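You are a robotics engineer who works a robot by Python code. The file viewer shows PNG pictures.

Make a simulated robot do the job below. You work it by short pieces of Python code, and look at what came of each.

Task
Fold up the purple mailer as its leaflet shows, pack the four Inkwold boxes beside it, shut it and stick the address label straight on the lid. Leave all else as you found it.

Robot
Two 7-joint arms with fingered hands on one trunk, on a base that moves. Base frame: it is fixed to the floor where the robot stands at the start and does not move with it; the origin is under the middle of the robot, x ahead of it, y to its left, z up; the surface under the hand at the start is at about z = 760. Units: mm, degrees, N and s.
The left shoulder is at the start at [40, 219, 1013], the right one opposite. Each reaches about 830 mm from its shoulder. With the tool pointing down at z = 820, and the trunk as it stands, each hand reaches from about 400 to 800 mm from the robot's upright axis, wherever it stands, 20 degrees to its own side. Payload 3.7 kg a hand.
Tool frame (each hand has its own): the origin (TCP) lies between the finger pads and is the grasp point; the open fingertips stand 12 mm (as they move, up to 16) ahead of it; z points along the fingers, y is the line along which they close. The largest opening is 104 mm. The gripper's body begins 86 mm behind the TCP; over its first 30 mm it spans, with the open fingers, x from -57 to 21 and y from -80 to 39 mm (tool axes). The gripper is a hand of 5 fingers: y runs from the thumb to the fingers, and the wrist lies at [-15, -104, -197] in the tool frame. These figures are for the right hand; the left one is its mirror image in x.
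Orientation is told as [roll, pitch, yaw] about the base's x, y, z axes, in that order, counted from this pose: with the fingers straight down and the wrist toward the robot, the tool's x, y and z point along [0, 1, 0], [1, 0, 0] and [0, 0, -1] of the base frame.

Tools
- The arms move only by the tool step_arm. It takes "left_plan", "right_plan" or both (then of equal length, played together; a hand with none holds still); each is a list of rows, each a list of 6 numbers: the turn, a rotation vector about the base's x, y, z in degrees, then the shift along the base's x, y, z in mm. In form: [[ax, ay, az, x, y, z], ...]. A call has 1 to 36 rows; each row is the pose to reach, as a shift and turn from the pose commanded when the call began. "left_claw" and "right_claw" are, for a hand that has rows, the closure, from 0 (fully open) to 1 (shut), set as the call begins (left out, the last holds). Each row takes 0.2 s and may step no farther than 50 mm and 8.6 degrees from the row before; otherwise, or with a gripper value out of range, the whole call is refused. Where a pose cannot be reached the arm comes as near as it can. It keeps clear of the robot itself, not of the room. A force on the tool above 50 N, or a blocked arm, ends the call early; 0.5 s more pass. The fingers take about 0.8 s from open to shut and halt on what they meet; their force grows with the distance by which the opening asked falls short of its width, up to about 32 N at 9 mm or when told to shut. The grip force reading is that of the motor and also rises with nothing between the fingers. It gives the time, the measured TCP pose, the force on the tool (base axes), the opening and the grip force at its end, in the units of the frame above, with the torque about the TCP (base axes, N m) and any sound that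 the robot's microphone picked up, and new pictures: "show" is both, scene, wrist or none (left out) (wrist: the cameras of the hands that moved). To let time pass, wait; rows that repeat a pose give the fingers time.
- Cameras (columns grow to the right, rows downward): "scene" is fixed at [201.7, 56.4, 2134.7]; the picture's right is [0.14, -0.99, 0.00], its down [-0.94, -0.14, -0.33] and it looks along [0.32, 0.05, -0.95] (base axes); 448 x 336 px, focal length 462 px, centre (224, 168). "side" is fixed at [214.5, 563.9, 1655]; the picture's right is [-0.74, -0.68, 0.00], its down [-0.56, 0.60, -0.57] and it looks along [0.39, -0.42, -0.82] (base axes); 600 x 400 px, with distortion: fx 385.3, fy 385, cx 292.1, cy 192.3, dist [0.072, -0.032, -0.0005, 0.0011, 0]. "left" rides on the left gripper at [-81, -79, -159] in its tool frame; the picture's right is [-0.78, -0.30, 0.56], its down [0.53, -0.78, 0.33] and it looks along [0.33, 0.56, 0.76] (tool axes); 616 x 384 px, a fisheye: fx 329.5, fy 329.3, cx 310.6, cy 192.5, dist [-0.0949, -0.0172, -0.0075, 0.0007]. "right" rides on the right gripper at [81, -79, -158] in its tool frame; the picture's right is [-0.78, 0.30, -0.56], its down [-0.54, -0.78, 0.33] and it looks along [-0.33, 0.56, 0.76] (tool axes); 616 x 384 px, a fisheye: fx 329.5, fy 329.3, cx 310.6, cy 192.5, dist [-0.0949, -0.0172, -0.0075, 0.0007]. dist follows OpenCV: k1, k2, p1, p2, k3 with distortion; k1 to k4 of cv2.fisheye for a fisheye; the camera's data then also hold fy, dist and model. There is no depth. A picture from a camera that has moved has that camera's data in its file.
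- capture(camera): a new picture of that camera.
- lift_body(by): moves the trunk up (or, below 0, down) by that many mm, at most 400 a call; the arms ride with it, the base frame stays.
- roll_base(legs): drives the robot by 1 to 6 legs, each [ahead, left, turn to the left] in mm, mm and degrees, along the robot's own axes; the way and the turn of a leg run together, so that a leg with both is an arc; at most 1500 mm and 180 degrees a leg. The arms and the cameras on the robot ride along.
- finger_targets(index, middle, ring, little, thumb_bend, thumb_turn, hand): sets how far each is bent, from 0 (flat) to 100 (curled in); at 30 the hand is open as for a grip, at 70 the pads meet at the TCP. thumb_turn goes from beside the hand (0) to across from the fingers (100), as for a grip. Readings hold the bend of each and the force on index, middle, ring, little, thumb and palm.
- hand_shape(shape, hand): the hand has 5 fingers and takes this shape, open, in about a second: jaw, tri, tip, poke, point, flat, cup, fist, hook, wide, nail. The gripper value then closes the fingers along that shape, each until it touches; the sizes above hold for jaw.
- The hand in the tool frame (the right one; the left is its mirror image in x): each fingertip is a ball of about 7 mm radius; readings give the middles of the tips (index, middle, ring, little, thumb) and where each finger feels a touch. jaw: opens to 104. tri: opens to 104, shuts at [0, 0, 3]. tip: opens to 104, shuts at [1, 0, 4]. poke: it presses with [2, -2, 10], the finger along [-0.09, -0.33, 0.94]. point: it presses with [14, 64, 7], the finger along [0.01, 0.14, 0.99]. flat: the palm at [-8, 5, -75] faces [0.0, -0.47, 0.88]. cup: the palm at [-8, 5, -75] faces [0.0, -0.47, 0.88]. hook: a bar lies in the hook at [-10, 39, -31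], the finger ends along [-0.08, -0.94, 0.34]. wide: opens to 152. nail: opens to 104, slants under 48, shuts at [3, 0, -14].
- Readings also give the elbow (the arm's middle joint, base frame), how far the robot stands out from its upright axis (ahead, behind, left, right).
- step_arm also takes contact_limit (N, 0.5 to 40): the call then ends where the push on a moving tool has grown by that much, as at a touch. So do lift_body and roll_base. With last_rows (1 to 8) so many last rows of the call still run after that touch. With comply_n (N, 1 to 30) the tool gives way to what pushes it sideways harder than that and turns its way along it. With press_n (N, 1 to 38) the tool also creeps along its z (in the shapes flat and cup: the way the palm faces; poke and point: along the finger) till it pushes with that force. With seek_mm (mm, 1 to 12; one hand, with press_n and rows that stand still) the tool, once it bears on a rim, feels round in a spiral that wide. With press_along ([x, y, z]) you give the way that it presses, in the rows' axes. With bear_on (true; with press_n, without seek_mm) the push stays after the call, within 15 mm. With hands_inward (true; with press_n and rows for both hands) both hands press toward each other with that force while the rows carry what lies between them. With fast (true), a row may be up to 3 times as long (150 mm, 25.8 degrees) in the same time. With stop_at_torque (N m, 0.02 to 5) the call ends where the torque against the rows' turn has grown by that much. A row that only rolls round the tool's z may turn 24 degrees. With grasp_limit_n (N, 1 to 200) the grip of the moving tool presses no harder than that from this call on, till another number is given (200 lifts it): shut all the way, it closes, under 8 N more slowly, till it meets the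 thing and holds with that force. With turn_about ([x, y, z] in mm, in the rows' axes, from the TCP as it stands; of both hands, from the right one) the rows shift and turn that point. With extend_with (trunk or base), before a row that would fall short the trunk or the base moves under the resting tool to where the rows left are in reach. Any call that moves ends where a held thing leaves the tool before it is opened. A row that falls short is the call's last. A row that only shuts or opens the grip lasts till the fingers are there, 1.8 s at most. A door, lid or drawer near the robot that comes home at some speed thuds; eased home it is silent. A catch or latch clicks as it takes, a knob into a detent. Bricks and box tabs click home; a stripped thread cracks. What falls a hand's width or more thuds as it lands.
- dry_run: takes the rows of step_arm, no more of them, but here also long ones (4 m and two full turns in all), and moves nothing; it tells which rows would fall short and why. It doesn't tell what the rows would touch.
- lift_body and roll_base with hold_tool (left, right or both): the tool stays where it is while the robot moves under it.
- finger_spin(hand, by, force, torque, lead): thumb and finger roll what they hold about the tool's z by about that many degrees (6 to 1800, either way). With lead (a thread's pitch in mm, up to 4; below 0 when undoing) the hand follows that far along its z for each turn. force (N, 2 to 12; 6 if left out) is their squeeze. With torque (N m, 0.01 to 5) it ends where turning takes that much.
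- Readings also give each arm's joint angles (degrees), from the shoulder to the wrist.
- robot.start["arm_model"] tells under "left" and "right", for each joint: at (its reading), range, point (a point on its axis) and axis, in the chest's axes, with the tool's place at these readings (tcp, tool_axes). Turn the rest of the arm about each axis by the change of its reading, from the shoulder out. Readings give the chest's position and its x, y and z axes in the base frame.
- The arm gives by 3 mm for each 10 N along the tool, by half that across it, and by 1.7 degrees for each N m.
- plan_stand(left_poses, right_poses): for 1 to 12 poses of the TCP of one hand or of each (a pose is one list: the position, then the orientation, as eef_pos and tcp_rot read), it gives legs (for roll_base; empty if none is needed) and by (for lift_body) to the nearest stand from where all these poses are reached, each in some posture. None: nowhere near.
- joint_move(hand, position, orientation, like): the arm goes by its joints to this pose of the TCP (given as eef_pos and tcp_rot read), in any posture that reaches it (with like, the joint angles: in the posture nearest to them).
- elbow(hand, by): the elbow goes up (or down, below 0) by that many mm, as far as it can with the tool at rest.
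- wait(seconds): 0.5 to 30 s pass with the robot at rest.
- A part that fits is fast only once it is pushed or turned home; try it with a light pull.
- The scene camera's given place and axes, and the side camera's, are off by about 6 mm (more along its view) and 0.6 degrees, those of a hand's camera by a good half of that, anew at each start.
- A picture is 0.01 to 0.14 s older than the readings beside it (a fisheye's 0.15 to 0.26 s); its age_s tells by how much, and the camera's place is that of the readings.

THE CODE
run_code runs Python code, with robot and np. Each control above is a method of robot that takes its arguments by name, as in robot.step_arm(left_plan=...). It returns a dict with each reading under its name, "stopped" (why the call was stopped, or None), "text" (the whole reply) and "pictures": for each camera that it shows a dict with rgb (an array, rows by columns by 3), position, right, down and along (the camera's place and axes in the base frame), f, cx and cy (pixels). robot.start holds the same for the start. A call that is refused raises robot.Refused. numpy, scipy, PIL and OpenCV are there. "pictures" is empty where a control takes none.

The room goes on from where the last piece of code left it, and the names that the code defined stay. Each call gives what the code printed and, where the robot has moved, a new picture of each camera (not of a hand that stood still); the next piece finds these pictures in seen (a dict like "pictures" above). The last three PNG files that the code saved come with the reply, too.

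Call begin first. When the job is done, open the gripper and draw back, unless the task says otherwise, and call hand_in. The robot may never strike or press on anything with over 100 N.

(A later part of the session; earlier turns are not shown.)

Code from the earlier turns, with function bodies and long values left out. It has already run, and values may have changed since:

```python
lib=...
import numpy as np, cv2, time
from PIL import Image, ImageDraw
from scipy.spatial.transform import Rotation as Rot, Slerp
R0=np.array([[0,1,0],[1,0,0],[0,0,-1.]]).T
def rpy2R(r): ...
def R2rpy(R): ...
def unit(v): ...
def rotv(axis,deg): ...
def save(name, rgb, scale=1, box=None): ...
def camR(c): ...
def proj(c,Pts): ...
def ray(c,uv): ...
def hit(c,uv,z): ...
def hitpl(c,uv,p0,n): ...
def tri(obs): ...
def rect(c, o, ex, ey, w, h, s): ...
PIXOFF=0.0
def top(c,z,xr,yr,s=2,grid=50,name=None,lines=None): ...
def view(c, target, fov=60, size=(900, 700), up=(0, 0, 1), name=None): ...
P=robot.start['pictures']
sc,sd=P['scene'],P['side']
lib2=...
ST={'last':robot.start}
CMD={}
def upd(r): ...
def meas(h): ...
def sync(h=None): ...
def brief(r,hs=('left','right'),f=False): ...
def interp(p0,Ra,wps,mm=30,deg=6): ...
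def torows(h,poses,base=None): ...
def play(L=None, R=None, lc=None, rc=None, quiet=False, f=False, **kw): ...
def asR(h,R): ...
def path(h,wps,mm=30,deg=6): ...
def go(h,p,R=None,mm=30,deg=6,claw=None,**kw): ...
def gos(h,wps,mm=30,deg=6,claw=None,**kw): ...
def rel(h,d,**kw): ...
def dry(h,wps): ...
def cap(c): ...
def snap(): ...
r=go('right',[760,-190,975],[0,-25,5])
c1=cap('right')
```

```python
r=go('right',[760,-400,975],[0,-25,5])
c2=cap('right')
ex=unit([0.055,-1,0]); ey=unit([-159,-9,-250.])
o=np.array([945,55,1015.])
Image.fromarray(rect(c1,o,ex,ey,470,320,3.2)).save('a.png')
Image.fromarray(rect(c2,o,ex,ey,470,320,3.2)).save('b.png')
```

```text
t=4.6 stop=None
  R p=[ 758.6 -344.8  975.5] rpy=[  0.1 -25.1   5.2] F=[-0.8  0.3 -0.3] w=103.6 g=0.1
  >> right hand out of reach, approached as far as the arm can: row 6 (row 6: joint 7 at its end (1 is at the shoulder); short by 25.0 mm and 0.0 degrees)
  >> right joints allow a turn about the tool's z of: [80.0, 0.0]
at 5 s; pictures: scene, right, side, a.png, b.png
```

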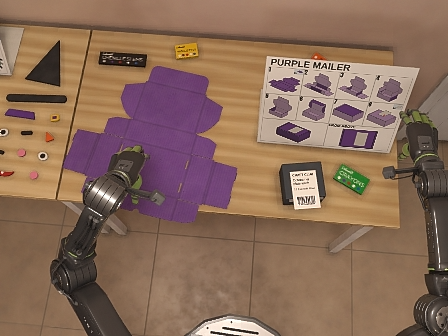

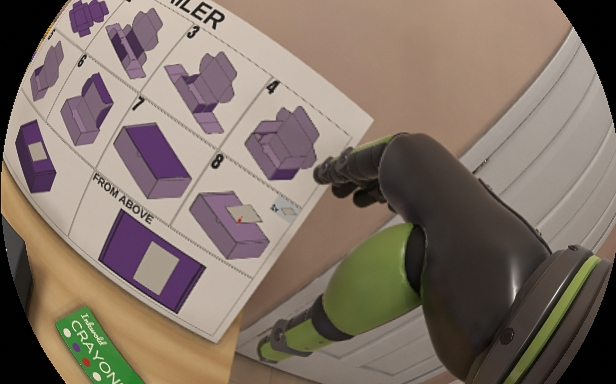

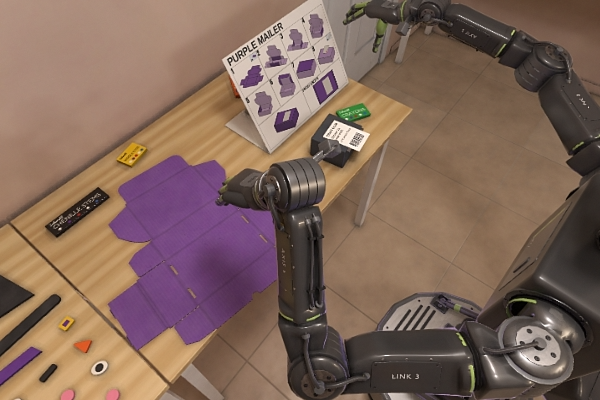

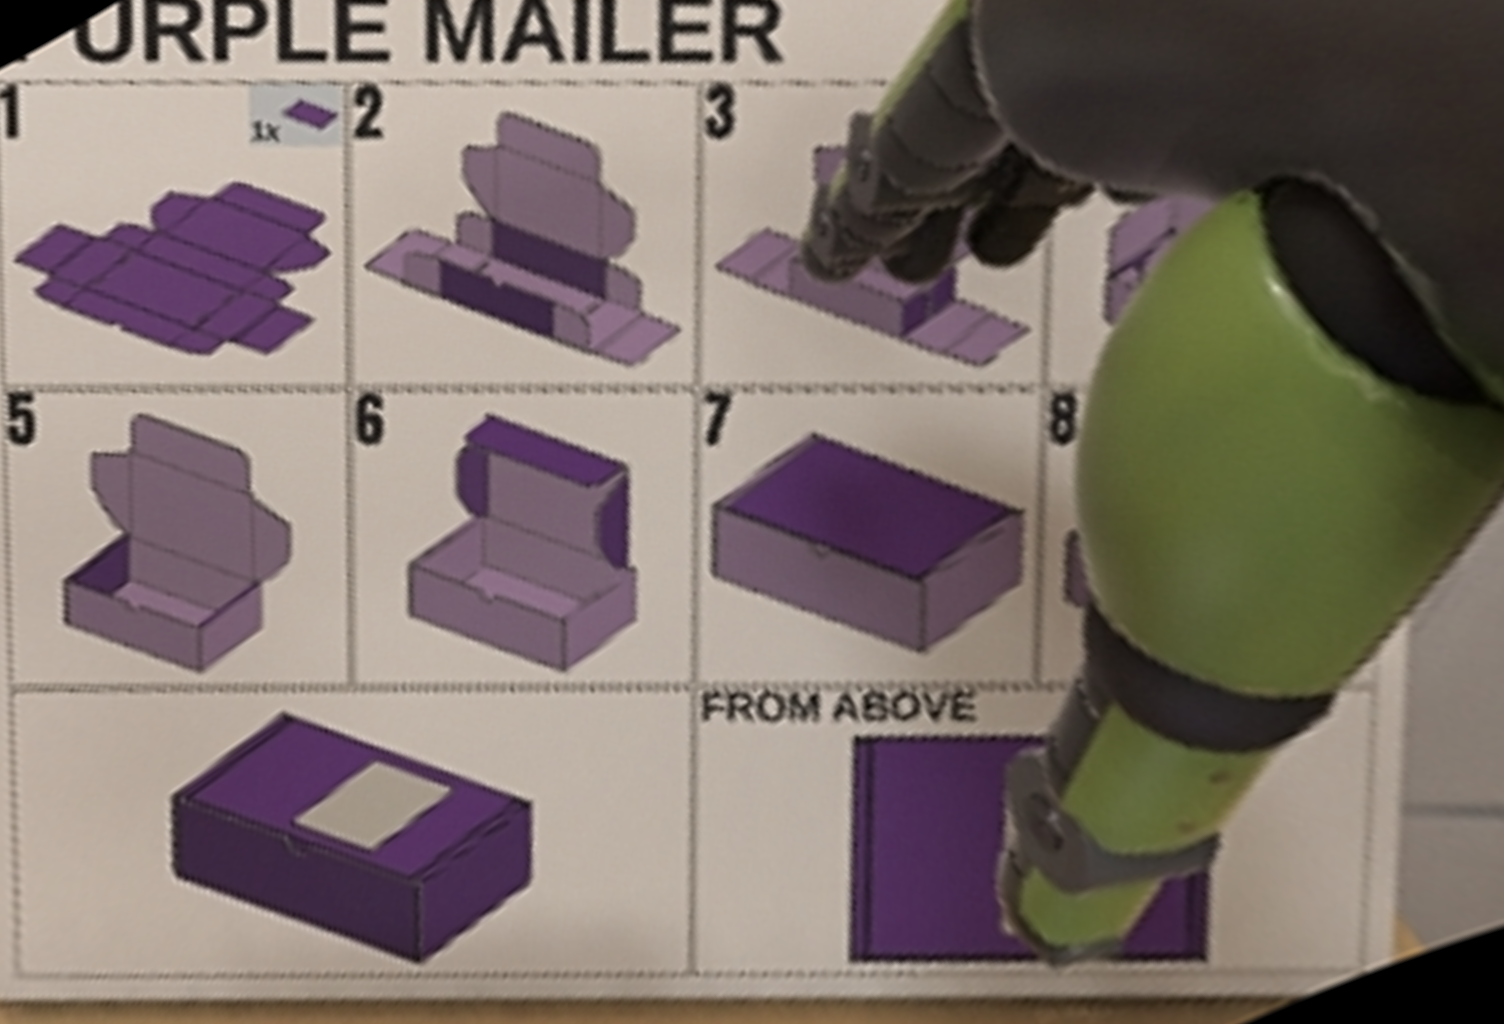

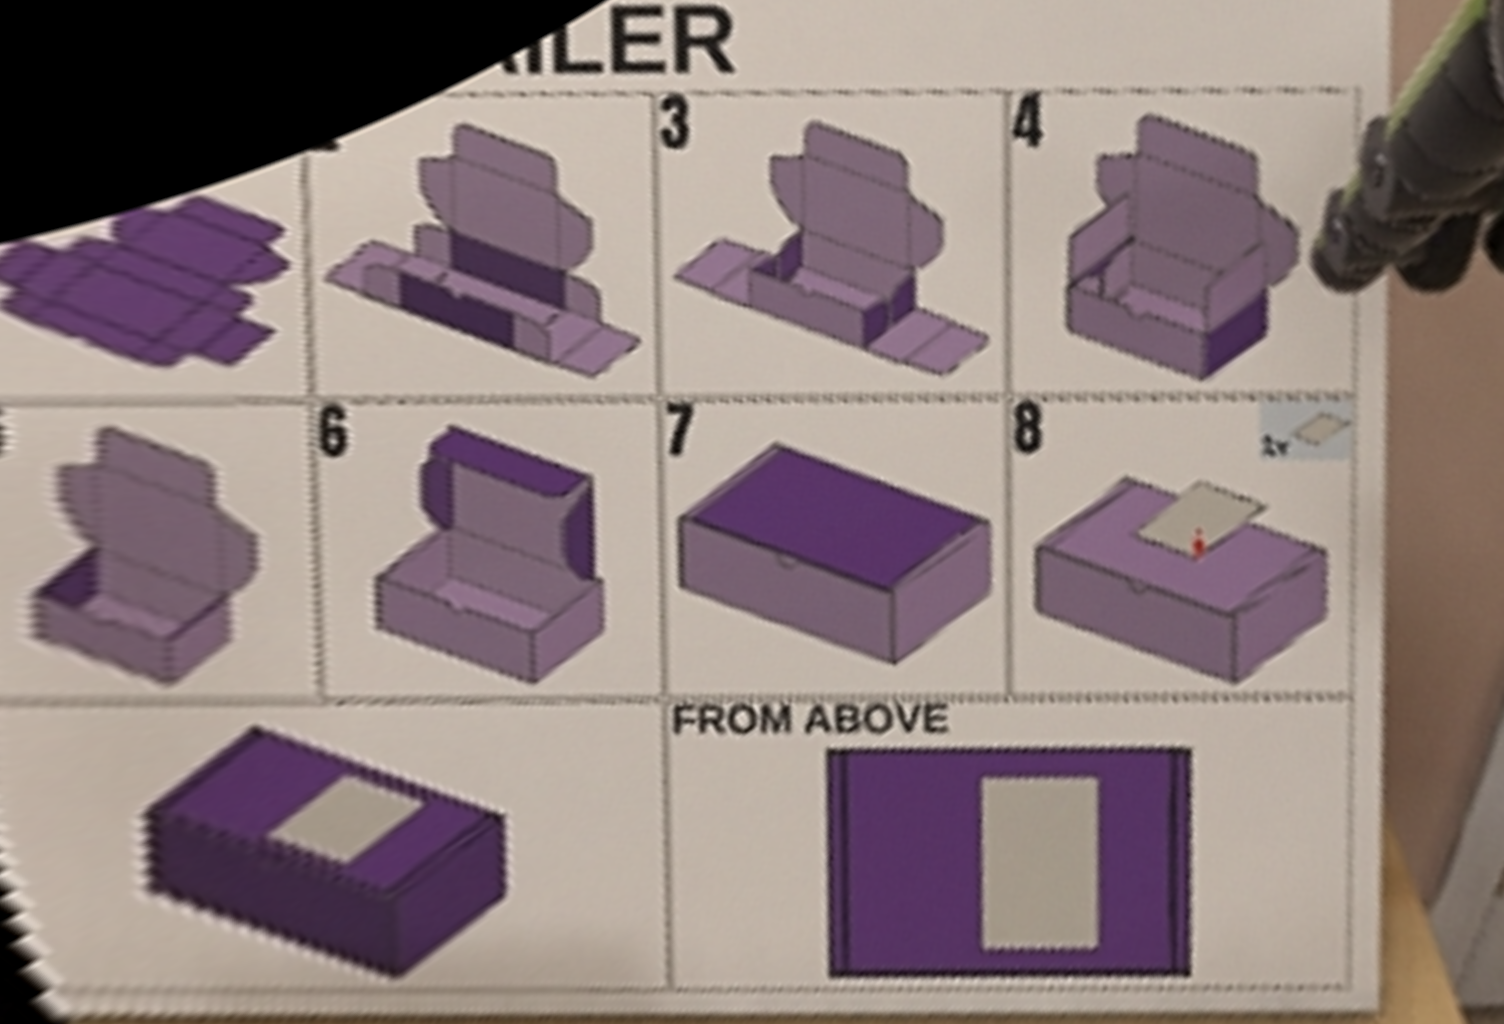

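```python
lib2=lib2.replace("""        if r['stopped']:
            for h in PL: sync(h)""","""        if r['stopped'] or 'out of reach' in r['text']:
            for h in PL: sync(h)""").replace("if not quiet or r['stopped']:","if not quiet or r['stopped'] or 'out of reach' in r['text']:").replace("ST={'last':robot.start}","ST=globals().get('ST',{'last':robot.start})")
open('lib2.py','w').write(lib2); exec(lib2)
lib3=r'''
AM=robot.start['arm_model']
def fk(h,q,chest=None):
    m=AM[h]; R=np.eye(3); t=np.zeros(3); pts=[]; axs=[]
    for i in range(7):
        p=np.array(m['point'][i]); a=unit(m['axis'][i])
        pts.append(R@p+t); axs.append(R@a)
        Ri=rotv(a,q[i]-m['at'][i]); t=t+R@(p-Ri@p); R=R@Ri
    p=R@np.array(m['tcp'])+t; Rt=R@np.array(m['tool_axes']).T
    r=ST['last']
    if chest is None: chest=(np.array(r['chest position']),np.array(r['chest axes']).T)
    c,A=chest
    return A@p+c,A@Rt,np.array(pts)@A.T+c,np.array(axs)@A.T
def ik(h,p,R,q0=None,chest=None,marg=3,w=0.02):
    from scipy.optimize import least_squares
    rg=np.array(AM[h]['range']); lo=rg[:,0]+marg; hi=rg[:,1]-marg
    q0=np.clip(np.array(ST['last'][h+'_joint angles'] if q0 is None else q0,float),lo+.01,hi-.01)
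    def res(q):
        a,b,_,_=fk(h,q,chest)
        return np.r_[a-p,np.degrees(Rot.from_matrix(b@R.T).as_rotvec())*4,w*(q-q0)]
    s=least_squares(res,q0,bounds=(lo,hi),max_nfev=60)
    return s.x,np.linalg.norm(s.fun[:6])
def jm(h,p,R,like=None):
    R=asR(h,R); a={} if like is None else dict(like=[float(x) for x in like])
    r=upd(robot.joint_move(hand=h,position=[float(x) for x in p],orientation=[float(x) for x in R2rpy(R)],**a)); sync(); brief(r,[h],True); return r
'''
open('lib3.py','w').write(lib3); exec(lib3)
print(fk('right',ST['last']['right_joint angles'])[0], ST['last']['right_eef_pos'])
r=go('right',[500,-300,1050],[0,-10,5],f=True)
q=np.array(r['right_joint angles']); q2=q.copy(); q2[4]+=180; q2[5]*=-1; q2[6]+=180
print(q2, fk('right',q2)[0])
try:
    r=jm('right',[500,-300,1050],[0,-10,5],like=q2)
except robot.Refused as e: print(e)
```

```text
[ 756.6 -345.9  979.3] [758.6, -344.8, 975.5]
t=7.2 stop=None
  R p=[ 502.8 -300.  1048.1] rpy=[ -0.2 -10.    5. ] F=[-0.1  0.3 -0.4] w=103.6 g=0.2
    ff=[0.  0.  0.1 0.  0.  0.1] bend=[30. 30. 30. 30. 30. 97.] q=[ 124.5   65.4  -91.9  105.5  -96.    76.4 -143.1]
  >> right joints allow a turn about the tool's z of: [140.0, -20.0]
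[124.5  65.4 -91.9 105.5  84.  -76.4  36.9] [ 500.1 -300.8 1050. ]
t=13.0 stop=None
  R p=[ 499.6 -300.9 1049.5] rpy=[  0.1 -10.    5. ] F=[ 0.3  0.  -0.4] w=103.6 g=0.0
    ff=[0.1 0.  0.1 0.  0.  0. ] bend=[30. 30. 30. 30. 30. 97.] q=[122.8  65.5 -89.  105.4  84.1 -77.7  36.7]
at 13 s; pictures: scene, right, side
```

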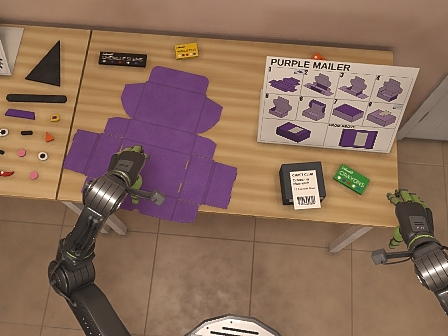

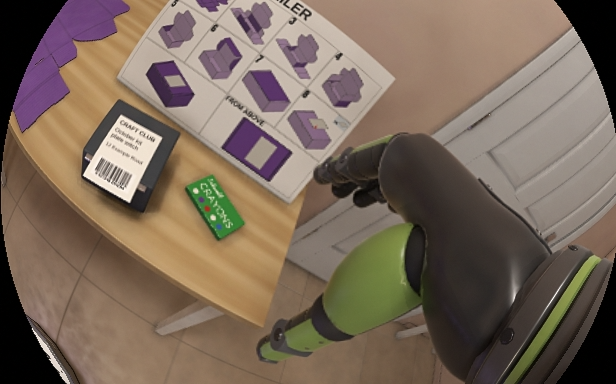

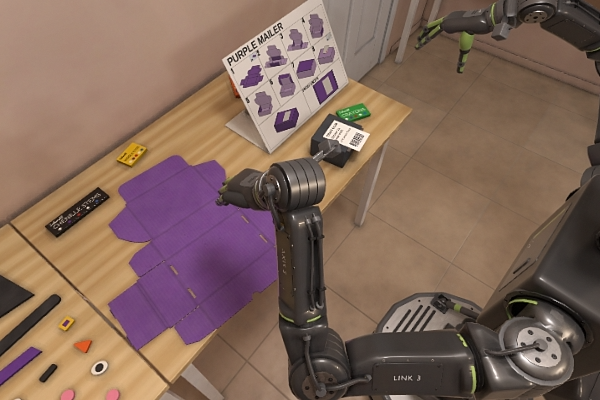

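```python
START=dict(robot.start['pictures'])
print(hit(seen['scene'],(232,315),200),hit(seen['scene'],(232,315),300))
r=go('right',[480,-260,1050],[0,0,10],quiet=True)
r=upd(robot.roll_base(legs=[[0,350,0]])); sync(); brief(r); print(r['robot x, y, heading'],r['chest position'])
```

```text
[252.2  31.5 200. ] [249.6  32.8 300. ]
t=17.2 stop=None
  L p=[ 519.   667.6 1039.9] rpy=[-0.1  0.1 -0.3] F=[ 0.5 -0.1  0.1] w=103.7 g=0.0
  R p=[ 480.9   91.1 1049.1] rpy=[-0.2  0.1  9.4] F=[ 0.6  0.2 -0.1] w=103.6 g=0.1
[2.0, 352.0, -0.3] [2.6, 351.5, 1013.5]
at 17 s; pictures: scene, right, left, side
```

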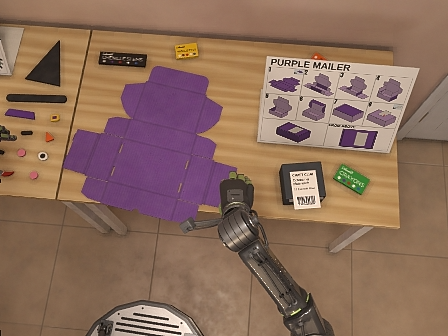

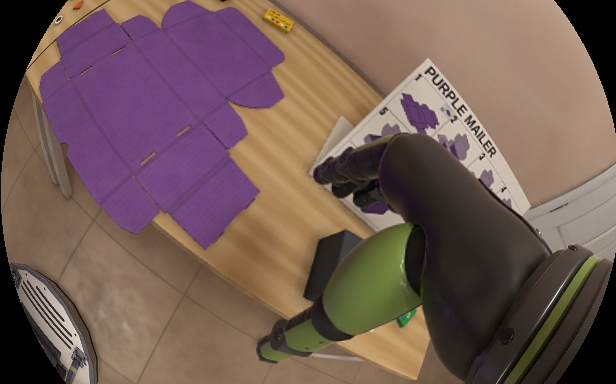

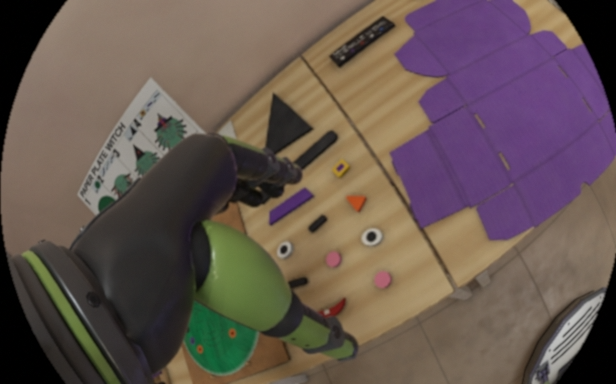

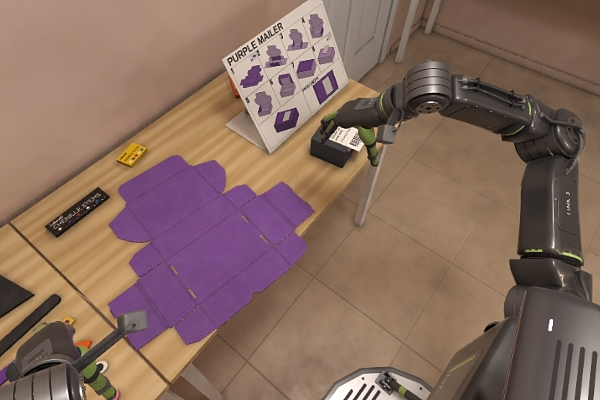

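```python
CAL=[]
S0=snap()
CAL+= [('scene',S0['scene'],None),('side',S0['side'],None),('left',S0['left'],meas('left')),('right',S0['right'],meas('right'))]
for p,o in [([560,150,930],[0,0,10]),([620,170,900],[0,0,45]),([720,200,900],[0,-15,30]),([520,300,900],[0,10,60]),([480,200,1000],[0,0,30])]:
    r=go('right',p,o,quiet=True); r=upd(robot.wait(seconds=0.5))
    CAL.append(('right',cap('right'),meas('right')))
r=go('right',[450,0,1000],[0,0,10],quiet=True)
for p,o in [([580,580,930],[0,0,-10]),([640,560,900],[0,0,-45]),([720,520,900],[0,-15,-30]),([520,430,900],[0,10,-60]),([480,520,1000],[0,0,-30])]:
    r=go('left',p,o,quiet=True); r=upd(robot.wait(seconds=0.5))
    CAL.append(('left',cap('left'),meas('left')))
r=go('left',[450,720,1000],[0,0,-10])
ims=[top(c,760,(450,1050),(50,700),0.6,grid=0) for n,c,m in CAL]
ims.append(np.zeros_like(ims[0])); ims.append(np.zeros_like(ims[0]))
Image.fromarray(np.vstack([np.hstack(ims[i*4:i*4+4]) for i in range(4)])).save('a.png')
save('b.png',CAL[5][1]['rgb'],2.4)
```

```text
t=43.6 stop=None
  L p=[ 449.4  720.9 1000.9] rpy=[ 0.1  0.2 -9.9] F=[ 0.2  0.6 -0.1] w=103.8 g=0.0
  >> left joints allow a turn about the tool's z of: [90.0, -140.0]
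at 44 s; pictures: scene, right, left, side, a.png, b.png
```

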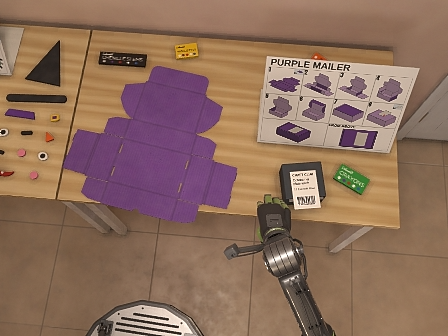

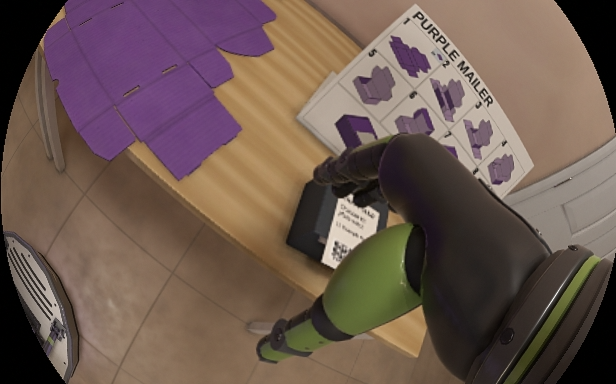

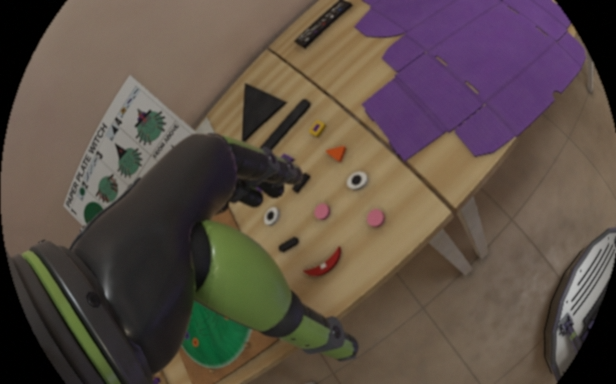

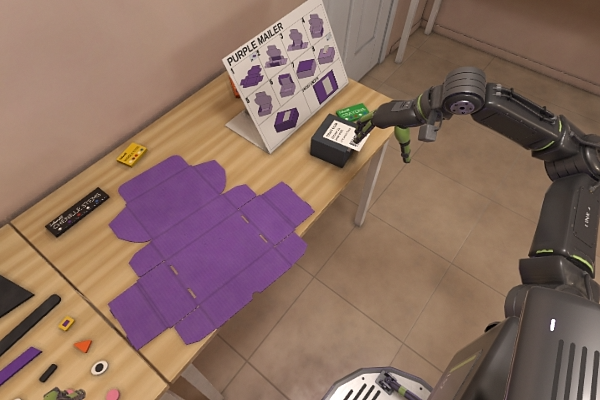

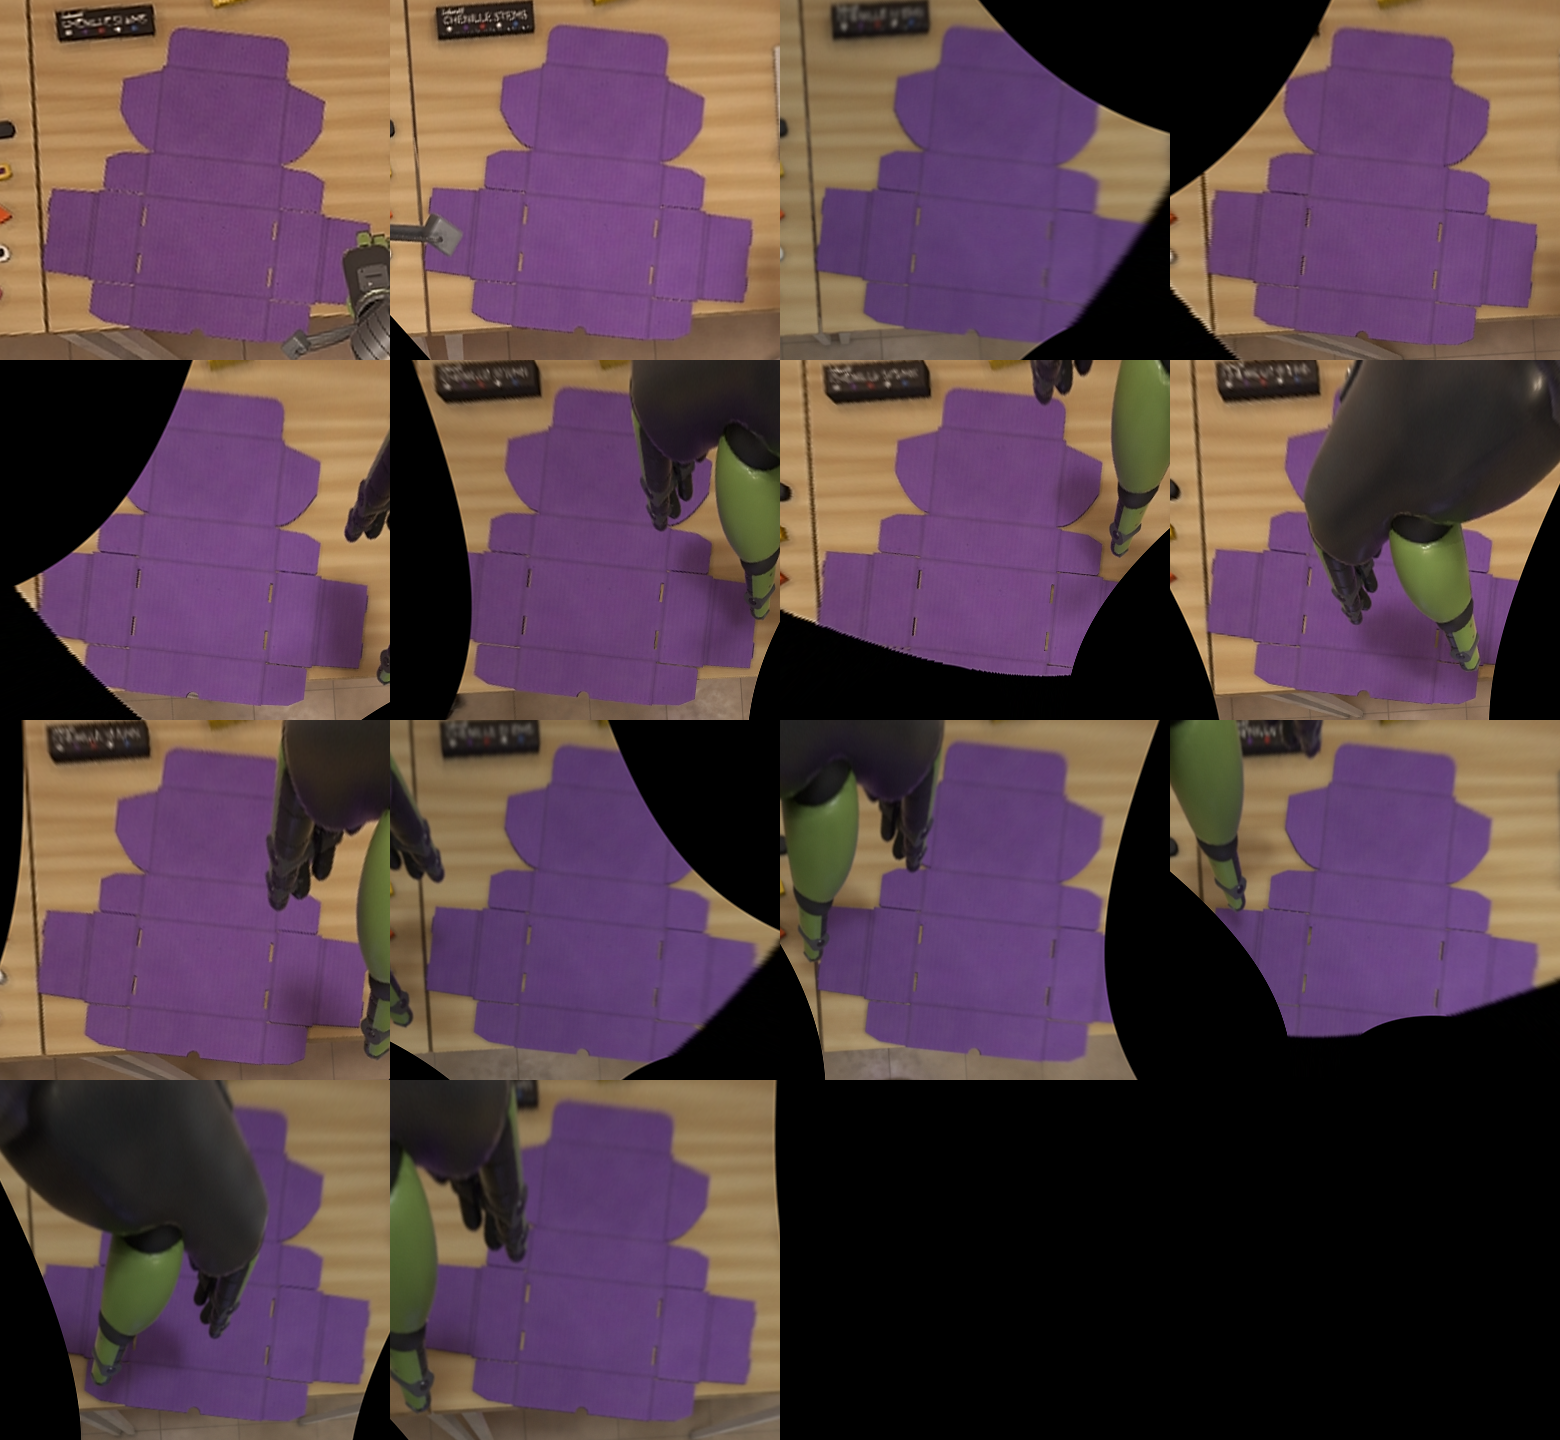

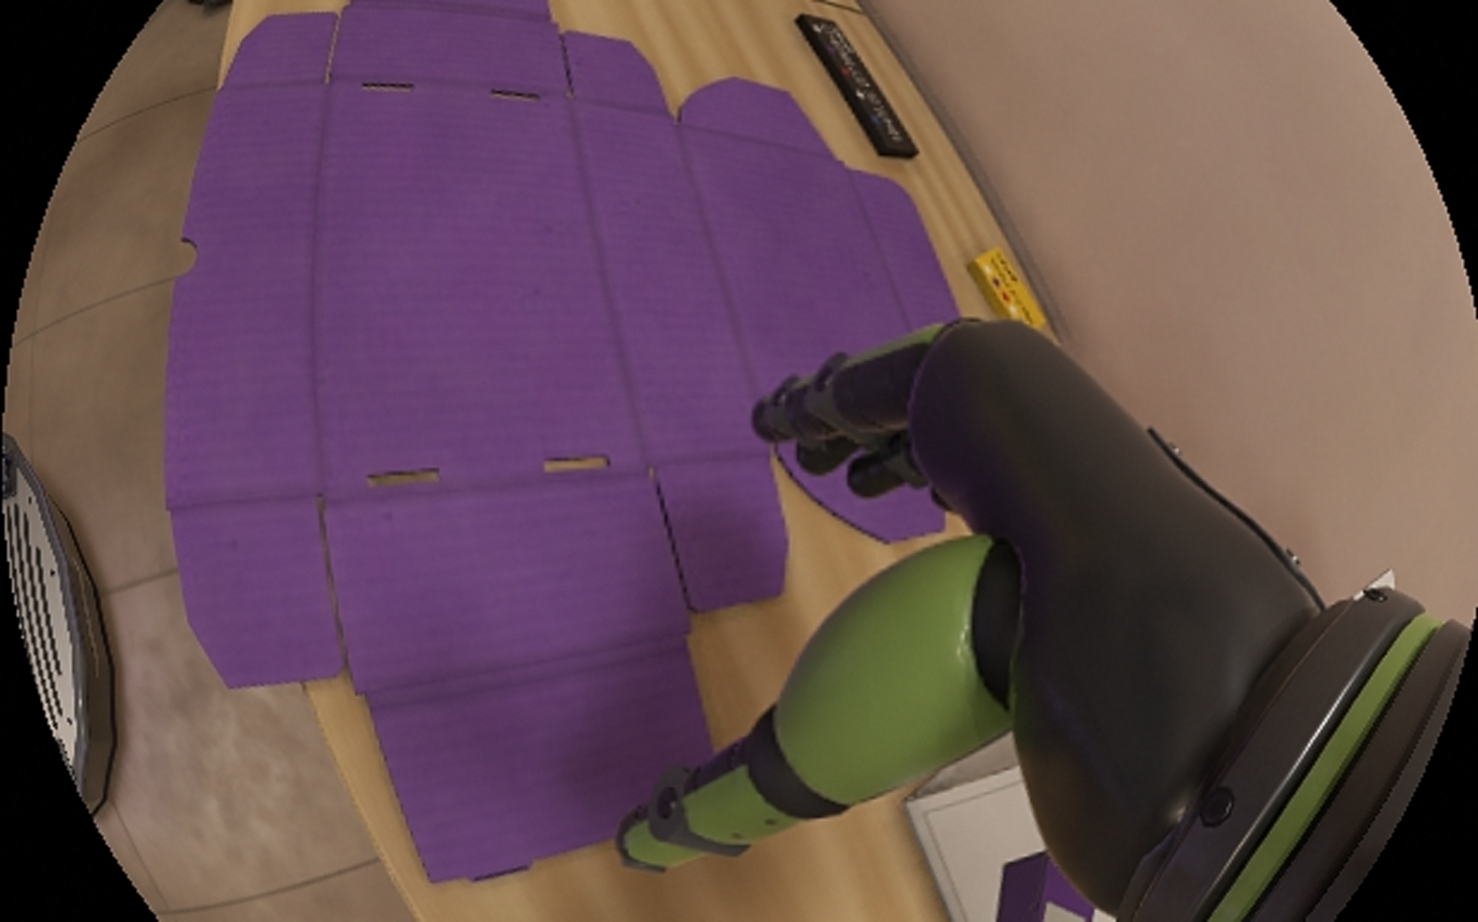

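```python
from scipy.optimize import least_squares
XR=(450,1050);YR=(50,700);SS=2
def purp(im):
    im=im.astype(np.float32)+1
    return np.clip(np.log(im[...,2]/im[...,1]),-0.3,0.35)
def valid(c):
    im=c['rgb']; m=np.ones(im.shape[:2],np.uint8)*255
    if c.get('model')=='fisheye':
        u,v=np.meshgrid(np.arange(616),np.arange(384)); m[np.hypot(u-308,v-192)>300]=0
        poly=np.array([[305,160],[380,125],[420,125],[560,240],[616,240],[616,384],[430,384],[415,320],[330,350],[255,372],[250,335],[320,280],[335,210]])
        if c['name']=='left': poly=np.c_[616-poly[:,0],poly[:,1]]
        cv2.fillPoly(m,[poly.astype(np.int32)],0)
    m[:3]=0;m[-3:]=0;m[:,:3]=0;m[:,-3:]=0
    d=dict(c); d['rgb']=np.dstack([m]*3); return top(d,761,XR,YR,SS,grid=0)[...,0]>250
for n,c,m in CAL: c['name']=n
side2=cap('side'); side2['name']='side'; sc2=cap('scene'); sc2['name']='scene'
CAL[0]=('scene',sc2,None); CAL[1]=('side',side2,None)
T=[purp(top(c,761,XR,YR,SS,grid=0)) for n,c,m in CAL]; V=[valid(c) for n,c,m in CAL]
ref=cv2.GaussianBlur(T[1],(0,0),2)
pts=cv2.goodFeaturesToTrack(ref,45,0.03,40,blockSize=15).reshape(-1,2)
pm=cv2.dilate((T[1]>0.2).astype(np.uint8),np.ones((15,15)))
pts=[p for p in pts if pm[int(p[1]),int(p[0])] and 80<p[1]<1160 and 70<p[0]<1230]
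OBS=[]
W=28;Sr=44
for j,p in enumerate(pts):
    u,v=int(p[0]),int(p[1]); tp=ref[v-W:v+W+1,u-W:u+W+1]
    for i,(n,c,m) in enumerate(CAL):
        Ti=cv2.copyMakeBorder(cv2.GaussianBlur(T[i],(0,0),2),100,100,100,100,cv2.BORDER_REPLICATE)
        s=cv2.matchTemplate(Ti[v+100-W-Sr:v+100+W+Sr+1,u+100-W-Sr:u+100+W+Sr+1],tp,cv2.TM_CCOEFF_NORMED)
        _,mx,_,loc=cv2.minMaxLoc(s); uu=u+loc[0]-Sr; vv=v+loc[1]-Sr
        if mx<0.8 or min(loc)==0 or max(loc)==2*Sr: continue
        if vv-W<0 or uu-W<0 or not V[i][vv-W:vv+W+1,uu-W:uu+W+1].all(): continue
        a,b,cc=s[loc[1],loc[0]-1:loc[0]+2]; du=.5*(a-cc)/(a-2*b+cc)
        a,b,cc=s[loc[1]-1:loc[1]+2,loc[0]]; dv=.5*(a-cc)/(a-2*b+cc)
        X=np.array([XR[1]-(vv+dv+.5)/SS,YR[1]-(uu+du+.5)/SS,761])
        OBS.append((i,j,proj(c,X)[0]))
print(len(pts),len(OBS),np.bincount([o[0] for o in OBS]))
NM=['scene','side','left','right']
def corr(c,x):
    d=dict(c); M=camR(c); d['position']=c['position']+M.T@x[:3]
    M2=Rot.from_rotvec(np.radians(x[3:6])).as_matrix()@M
    d['right'],d['down'],d['along']=M2; return d
X0=np.array([[XR[1]-p[1]/SS,YR[1]-p[0]/SS] for p in pts])
oi=np.array([o[0] for o in OBS]); oj=np.array([o[1] for o in OBS]); ouv=np.array([o[2] for o in OBS])
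def res(x):
    out=[]; X=np.c_[x[25:].reshape(-1,2),np.full(len(pts),x[24])]
    for i,(n,c,m) in enumerate(CAL):
        k=NM.index(n); d=corr(c,x[6*k:6*k+6]); s=oi==i
        out.append(((proj(d,X[oj[s]])-ouv[s])/0.6).ravel())
    sg=np.r_[[6,6,10,.6,.6,.6]*2,[3.5,3.5,5,.35,.35,.35]*2]
    out.append(x[:24]/sg); out.append([(x[24]-761)/10])
    return np.concatenate(out)
s=least_squares(res,np.r_[np.zeros(24),761,X0.ravel()],loss='soft_l1')
np.set_printoptions(precision=2)
print(s.x[:24].reshape(4,6),s.x[24],np.median(abs(s.fun))*0.6, np.std(s.fun)*.6)
np.set_printoptions(precision=1)
CORR={n:s.x[6*k:6*k+6] for k,n in enumerate(NM)}
```

```text
32 319 [32 32 23 30 21 20 17 18 25 25 21 17 15 23]
[[-2.38  1.48  0.99  0.02  0.16 -0.16]
 [-0.86  0.05  1.67 -0.01 -0.66 -0.44]
 [ 2.91  2.81  3.05 -0.4  -0.47  0.16]
 [-0.5  -1.87  3.95  0.24 -0.   -0.14]] 760.422024089943 0.19946378292755185 0.5811289655048087
at 44 s; pictures: none, as the robot has not moved
```

```python
def cap(n):
    c=robot.capture(camera=n)['pictures'][n]; d=corr(c,CORR[n]); d['name']=n; return d
def S(n):
    d=corr(seen[n],CORR[n]); d['name']=n; return d
CC=[corr(c,CORR[n]) for n,c,m in CAL]
def maskimg(c):
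    im=c['rgb']; m=np.ones(im.shape[:2],np.uint8)*255
    if c.get('model')=='fisheye':
        u,v=np.meshgrid(np.arange(616),np.arange(384)); m[np.hypot(u-308,v-192)>300]=0
        poly=np.array([[305,160],[380,125],[420,125],[560,240],[616,240],[616,384],[430,384],[415,320],[330,350],[255,372],[250,335],[320,280],[335,210]])
        if c['name']=='left': poly=np.c_[616-poly[:,0],poly[:,1]]
        cv2.fillPoly(m,[poly.astype(np.int32)],0)
    m[:3]=0;m[-3:]=0;m[:,:3]=0;m[:,-3:]=0
    d=dict(c); d['rgb']=np.dstack([m]*3); return d
def mosaic(cs,cen,yaw,ur,vr,s,z=760.4):
    eu=rotv([0,0,1],yaw)@[0,-1,0]; ev=rotv([0,0,1],yaw)@[1,0,0]
    o=np.r_[cen,z]+eu*ur[0]+ev*vr[1]; acc=0;ww=0
    for c in cs:
        im=rect(c,o,eu,-ev,ur[1]-ur[0],vr[1]-vr[0],s).astype(float)
        m=rect(maskimg(c),o,eu,-ev,ur[1]-ur[0],vr[1]-vr[0],s)[...,0]>250
        w=np.minimum(cv2.distanceTransform(m.astype(np.uint8),cv2.DIST_L2,3)/40,1)
        u,v=np.meshgrid(np.arange(im.shape[1])/s,np.arange(im.shape[0])/s)
        d=np.linalg.norm(o+u[...,None]*eu-v[...,None]*ev-c['position'],axis=2)
        w=w*(300/d)**4+1e-9
        acc=acc+im*w[...,None]; ww=ww+w
    im=np.clip(acc/ww[...,None]*1.3,0,255).astype(np.uint8)
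    for u in range(int(np.ceil(ur[0]/50))*50,ur[1],50):
        cv2.putText(im,str(u),(int((u-ur[0])*s)+2,12),0,.45,(255,255,0),1)
        for v in range(int(np.ceil(vr[0]/50))*50,vr[1],50):
            cv2.drawMarker(im,(int((u-ur[0])*s),int((vr[1]-v)*s)),(0,255,255),cv2.MARKER_CROSS,7,1)
            cv2.putText(im,str(v),(2,int((vr[1]-v)*s)),0,.45,(255,255,0),1)
    return im
im=mosaic([c for c in CC if c['name'] in('right','side')],[637,372],-6.3,(-300,300),(-170,390),2.5)
Image.fromarray(im).save('a.png')
```

```text
at 44 s; pictures: a.png
```

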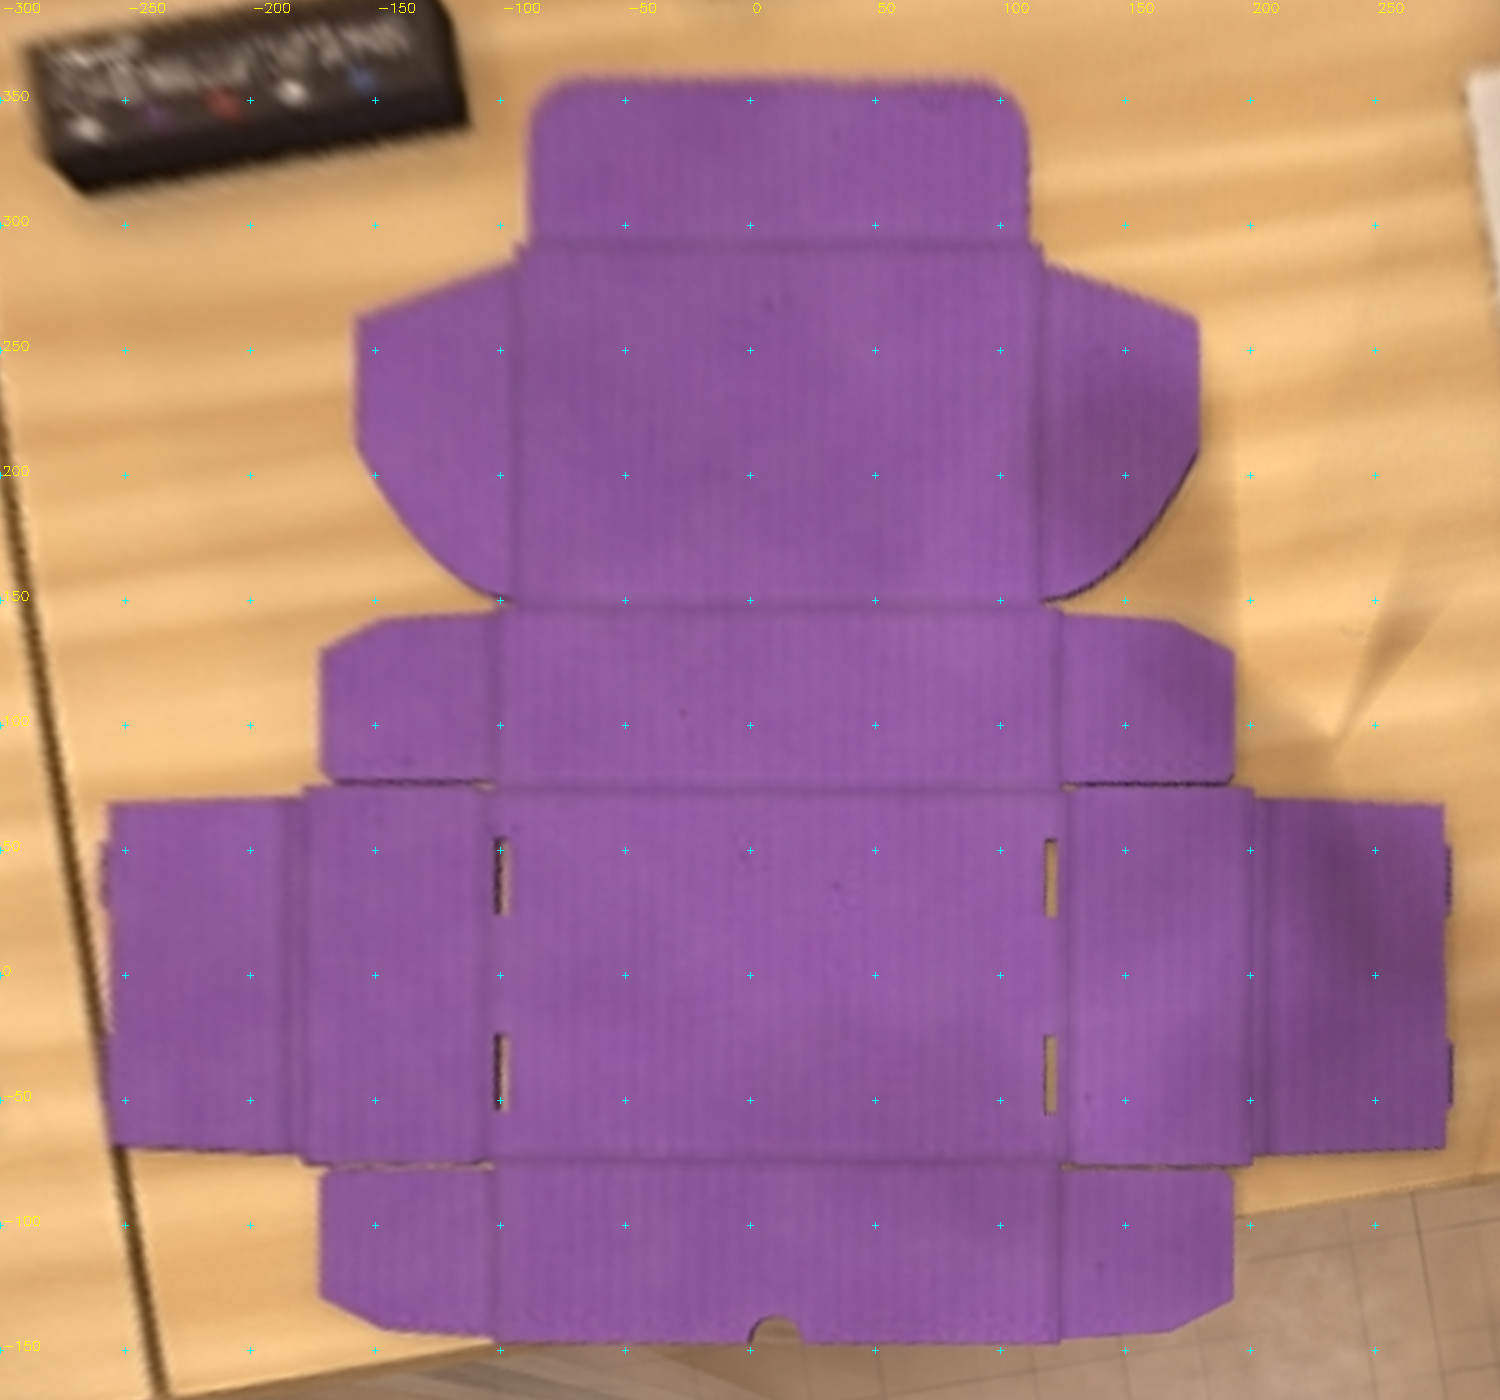

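```python
r=go('left',[520,430,980],[0,0,0],quiet=True)
r=go('right',[520,90,900],[30,0,40],quiet=True)
ims=[]
def look(tgt,n='right',fov=50,size=(420,420)):
    c=cap(n); return view(c,tgt,fov,size)['rgb']
tgt=[490,430,1050]
SH={}
for sh in ['jaw','poke','point','flat','hook','nail','fist','wide']:
    r=upd(robot.hand_shape(shape=sh,hand='left')); SH[sh]=r
    print(sh,r['left_bend'],r['left_fingertips'],r['left_eef_pos'])
    ims.append(look(tgt,fov=42,size=(380,420)))
Image.fromarray(np.vstack([np.hstack(ims[:4]),np.hstack(ims[4:])])).save('a.png')
```

```text
jaw [30.0, 30.0, 30.0, 30.0, 30.0, 97.0] [[-5.9, 58.0, 2.6], [11.5, 59.2, 3.8], [28.1, 59.9, 0.2], [42.8, 56.6, -19.4], [0.3, -59.0, 2.1]] [521.6, 431.4, 983.2]
poke [66.0, 92.0, 93.0, 93.0, 100.0, 96.0] [[-1.0, 7.2, 5.7], [9.1, -3.2, -44.7], [24.4, -6.3, -52.2], [38.1, -8.8, -57.1], [-9.8, 1.2, -38.9]] [521.4, 431.4, 983.3]
point [28.0, 96.0, 96.0, 97.0, 100.0, 63.0] [[-13.5, 62.6, 0.2], [11.2, -7.7, -51.4], [24.5, -10.9, -57.2], [37.8, -11.2, -63.0], [-17.8, 33.3, -28.0]] [521.5, 431.4, 983.3]
flat [1.0, 6.0, 8.0, 17.0, 34.0, 14.0] [[-11.6, 95.0, -22.6], [10.4, 97.5, -12.0], [31.8, 88.9, -15.7], [54.9, 65.1, -27.1], [-40.7, 56.8, -47.9]] [521.7, 431.4, 983.2]
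hook [56.0, 51.0, 56.0, 64.0, 75.0, 14.0] [[-8.6, 35.6, -15.3], [10.7, 38.8, -10.2], [28.3, 33.0, -14.7], [48.3, 23.8, -29.0], [-49.0, 50.1, -42.9]] [521.5, 431.4, 983.3]
nail [32.0, 90.0, 94.0, 93.0, 32.0, 89.0] [[0.1, 56.0, 3.1], [8.7, -2.3, -43.9], [25.5, -5.8, -52.6], [37.5, -7.8, -58.1], [-6.9, -54.8, 2.9]] [521.4, 431.3, 983.3]
fist [100.0, 96.0, 96.0, 97.0, 87.0, 63.0] [[-6.0, -6.0, -57.2], [9.4, -8.0, -52.1], [24.6, -10.8, -57.0], [36.6, -9.6, -61.7], [-21.6, 20.1, -19.7]] [521.4, 431.4, 983.4]
wide [16.0, 21.0, 20.0, 10.0, 0.0, 82.0] [[-5.7, 81.5, -12.9], [11.2, 75.3, -8.0], [28.4, 74.0, -11.4], [46.2, 71.1, -30.3], [-0.6, -80.7, -13.8]] [521.7, 431.4, 983.2]
at 58 s; pictures: scene, right, left, side, a.png
```

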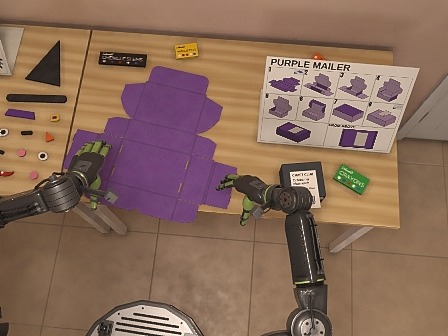

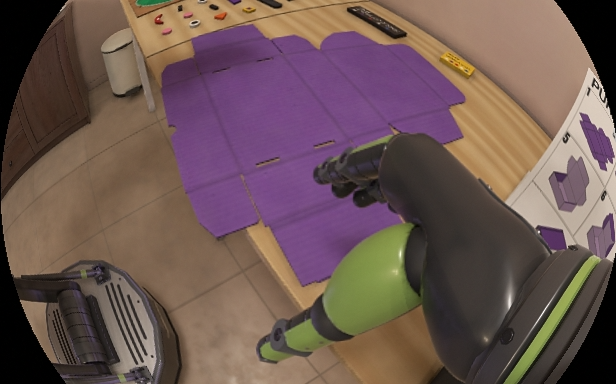

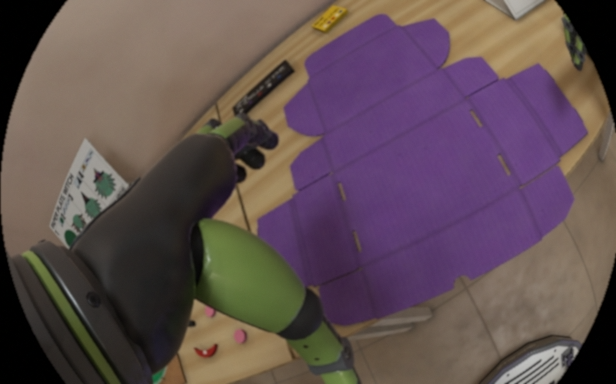

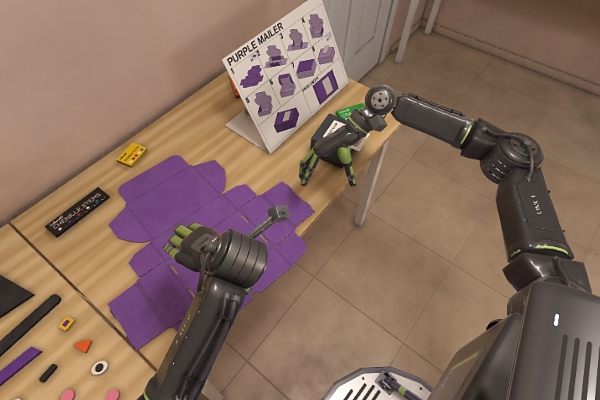

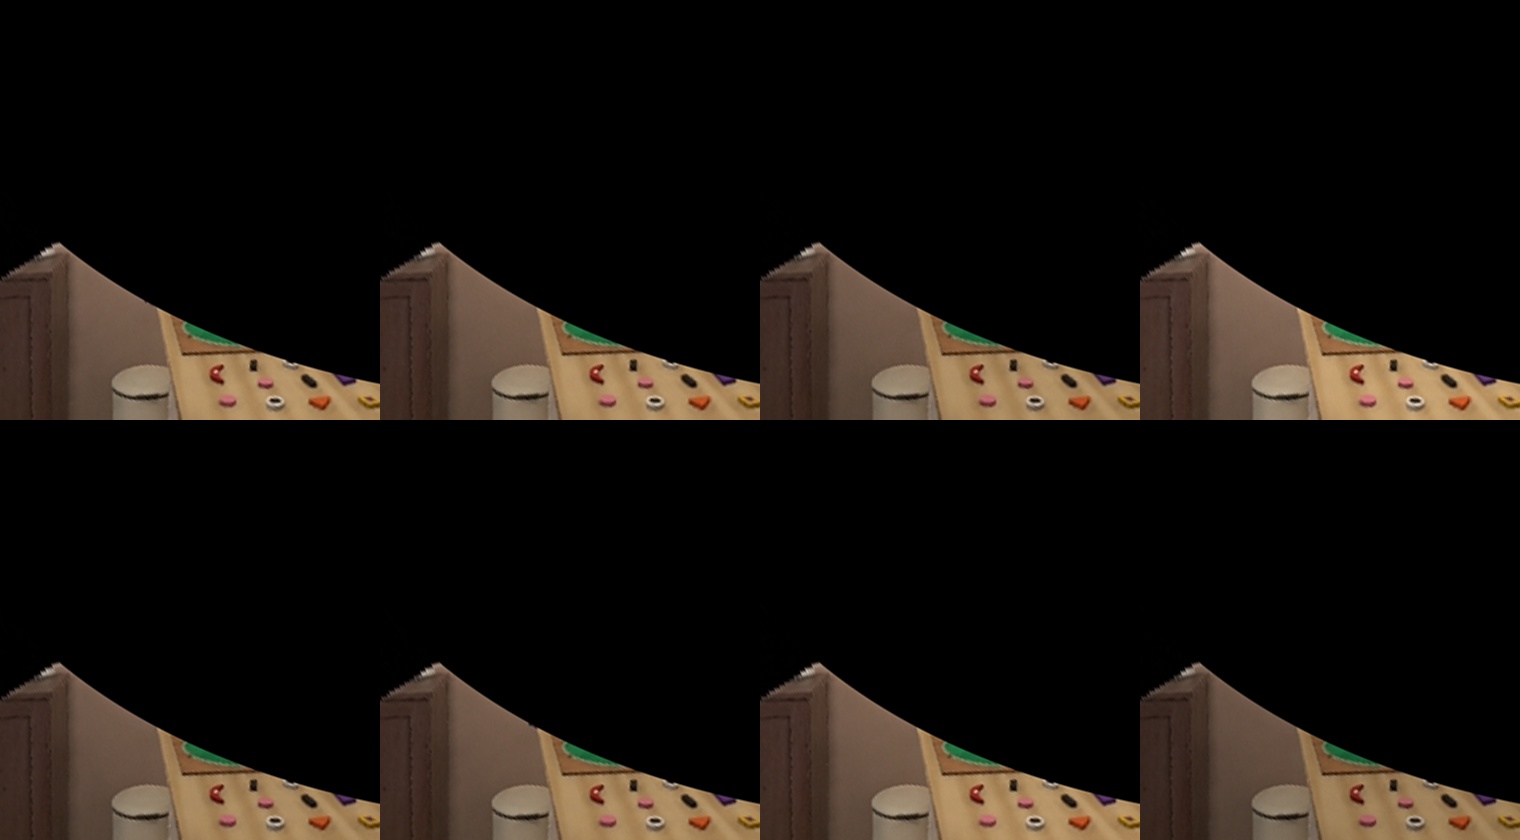

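```python
def fix(h,quiet=True):
    want=CMD[h]; CMD[h]=meas(h); return play(**{h[0].upper():[want,want]},quiet=quiet)
r=go('left',[560,400,850],[0,0,0],quiet=True); fix('left')
r=go('right',[560,130,960],[40,0,40],quiet=True); fix('right')
brief(ST['last'])
ims=[]
tgt=[530,400,930]
HV={}
for sh in ['jaw','poke','point','flat','hook','nail','fist','jaw']:
    r=upd(robot.hand_shape(shape=sh,hand='left'))
    if len(ims)==7: r=go('left',CMD['left'][0],claw=1,quiet=True); print(r['left_bend'],r['left_fingertips'])
    c=cap('right'); HV[sh+str(len(ims))]=(c,r)
    p,R=meas('left')
    im=rect(c,p+R@[0,-140,-220],R@[0,1,0],R@[0,0,1],260,250,1.5).copy()
    for y in range(-100,101,50):
        for z in range(-200,1,50): cv2.drawMarker(im,(int((y+140)*1.5),int((z+220)*1.5)),(0,255,255),cv2.MARKER_CROSS,7,1)
    ims.append(im)
Image.fromarray(np.vstack([np.hstack(ims[:4]),np.hstack(ims[4:])])).save('a.png')
```

```text
t=62.7 stop=None
  L p=[561.2 399.4 849.4] rpy=[ 0.1  0.  -0.1] F=[0.1 1.3 0.3] w=151.1 g=0.0
  R p=[559.5 131.1 959.5] rpy=[40.3  0.2 39.7] F=[-0.1 -0.2 -0.3] w=103.6 g=0.1
  >> right joints allow a turn about the tool's z of: [120.0, -30.0]
[45.0, 75.0, 56.0, 57.0, 79.0, 100.0] [[-6.0, 35.4, 8.8], [10.3, -7.4, -1.4], [28.2, 25.3, 0.4], [43.2, 27.9, -11.8], [-3.6, 24.5, -11.8]]
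at 80 s; pictures: scene, right, left, side, a.png
```

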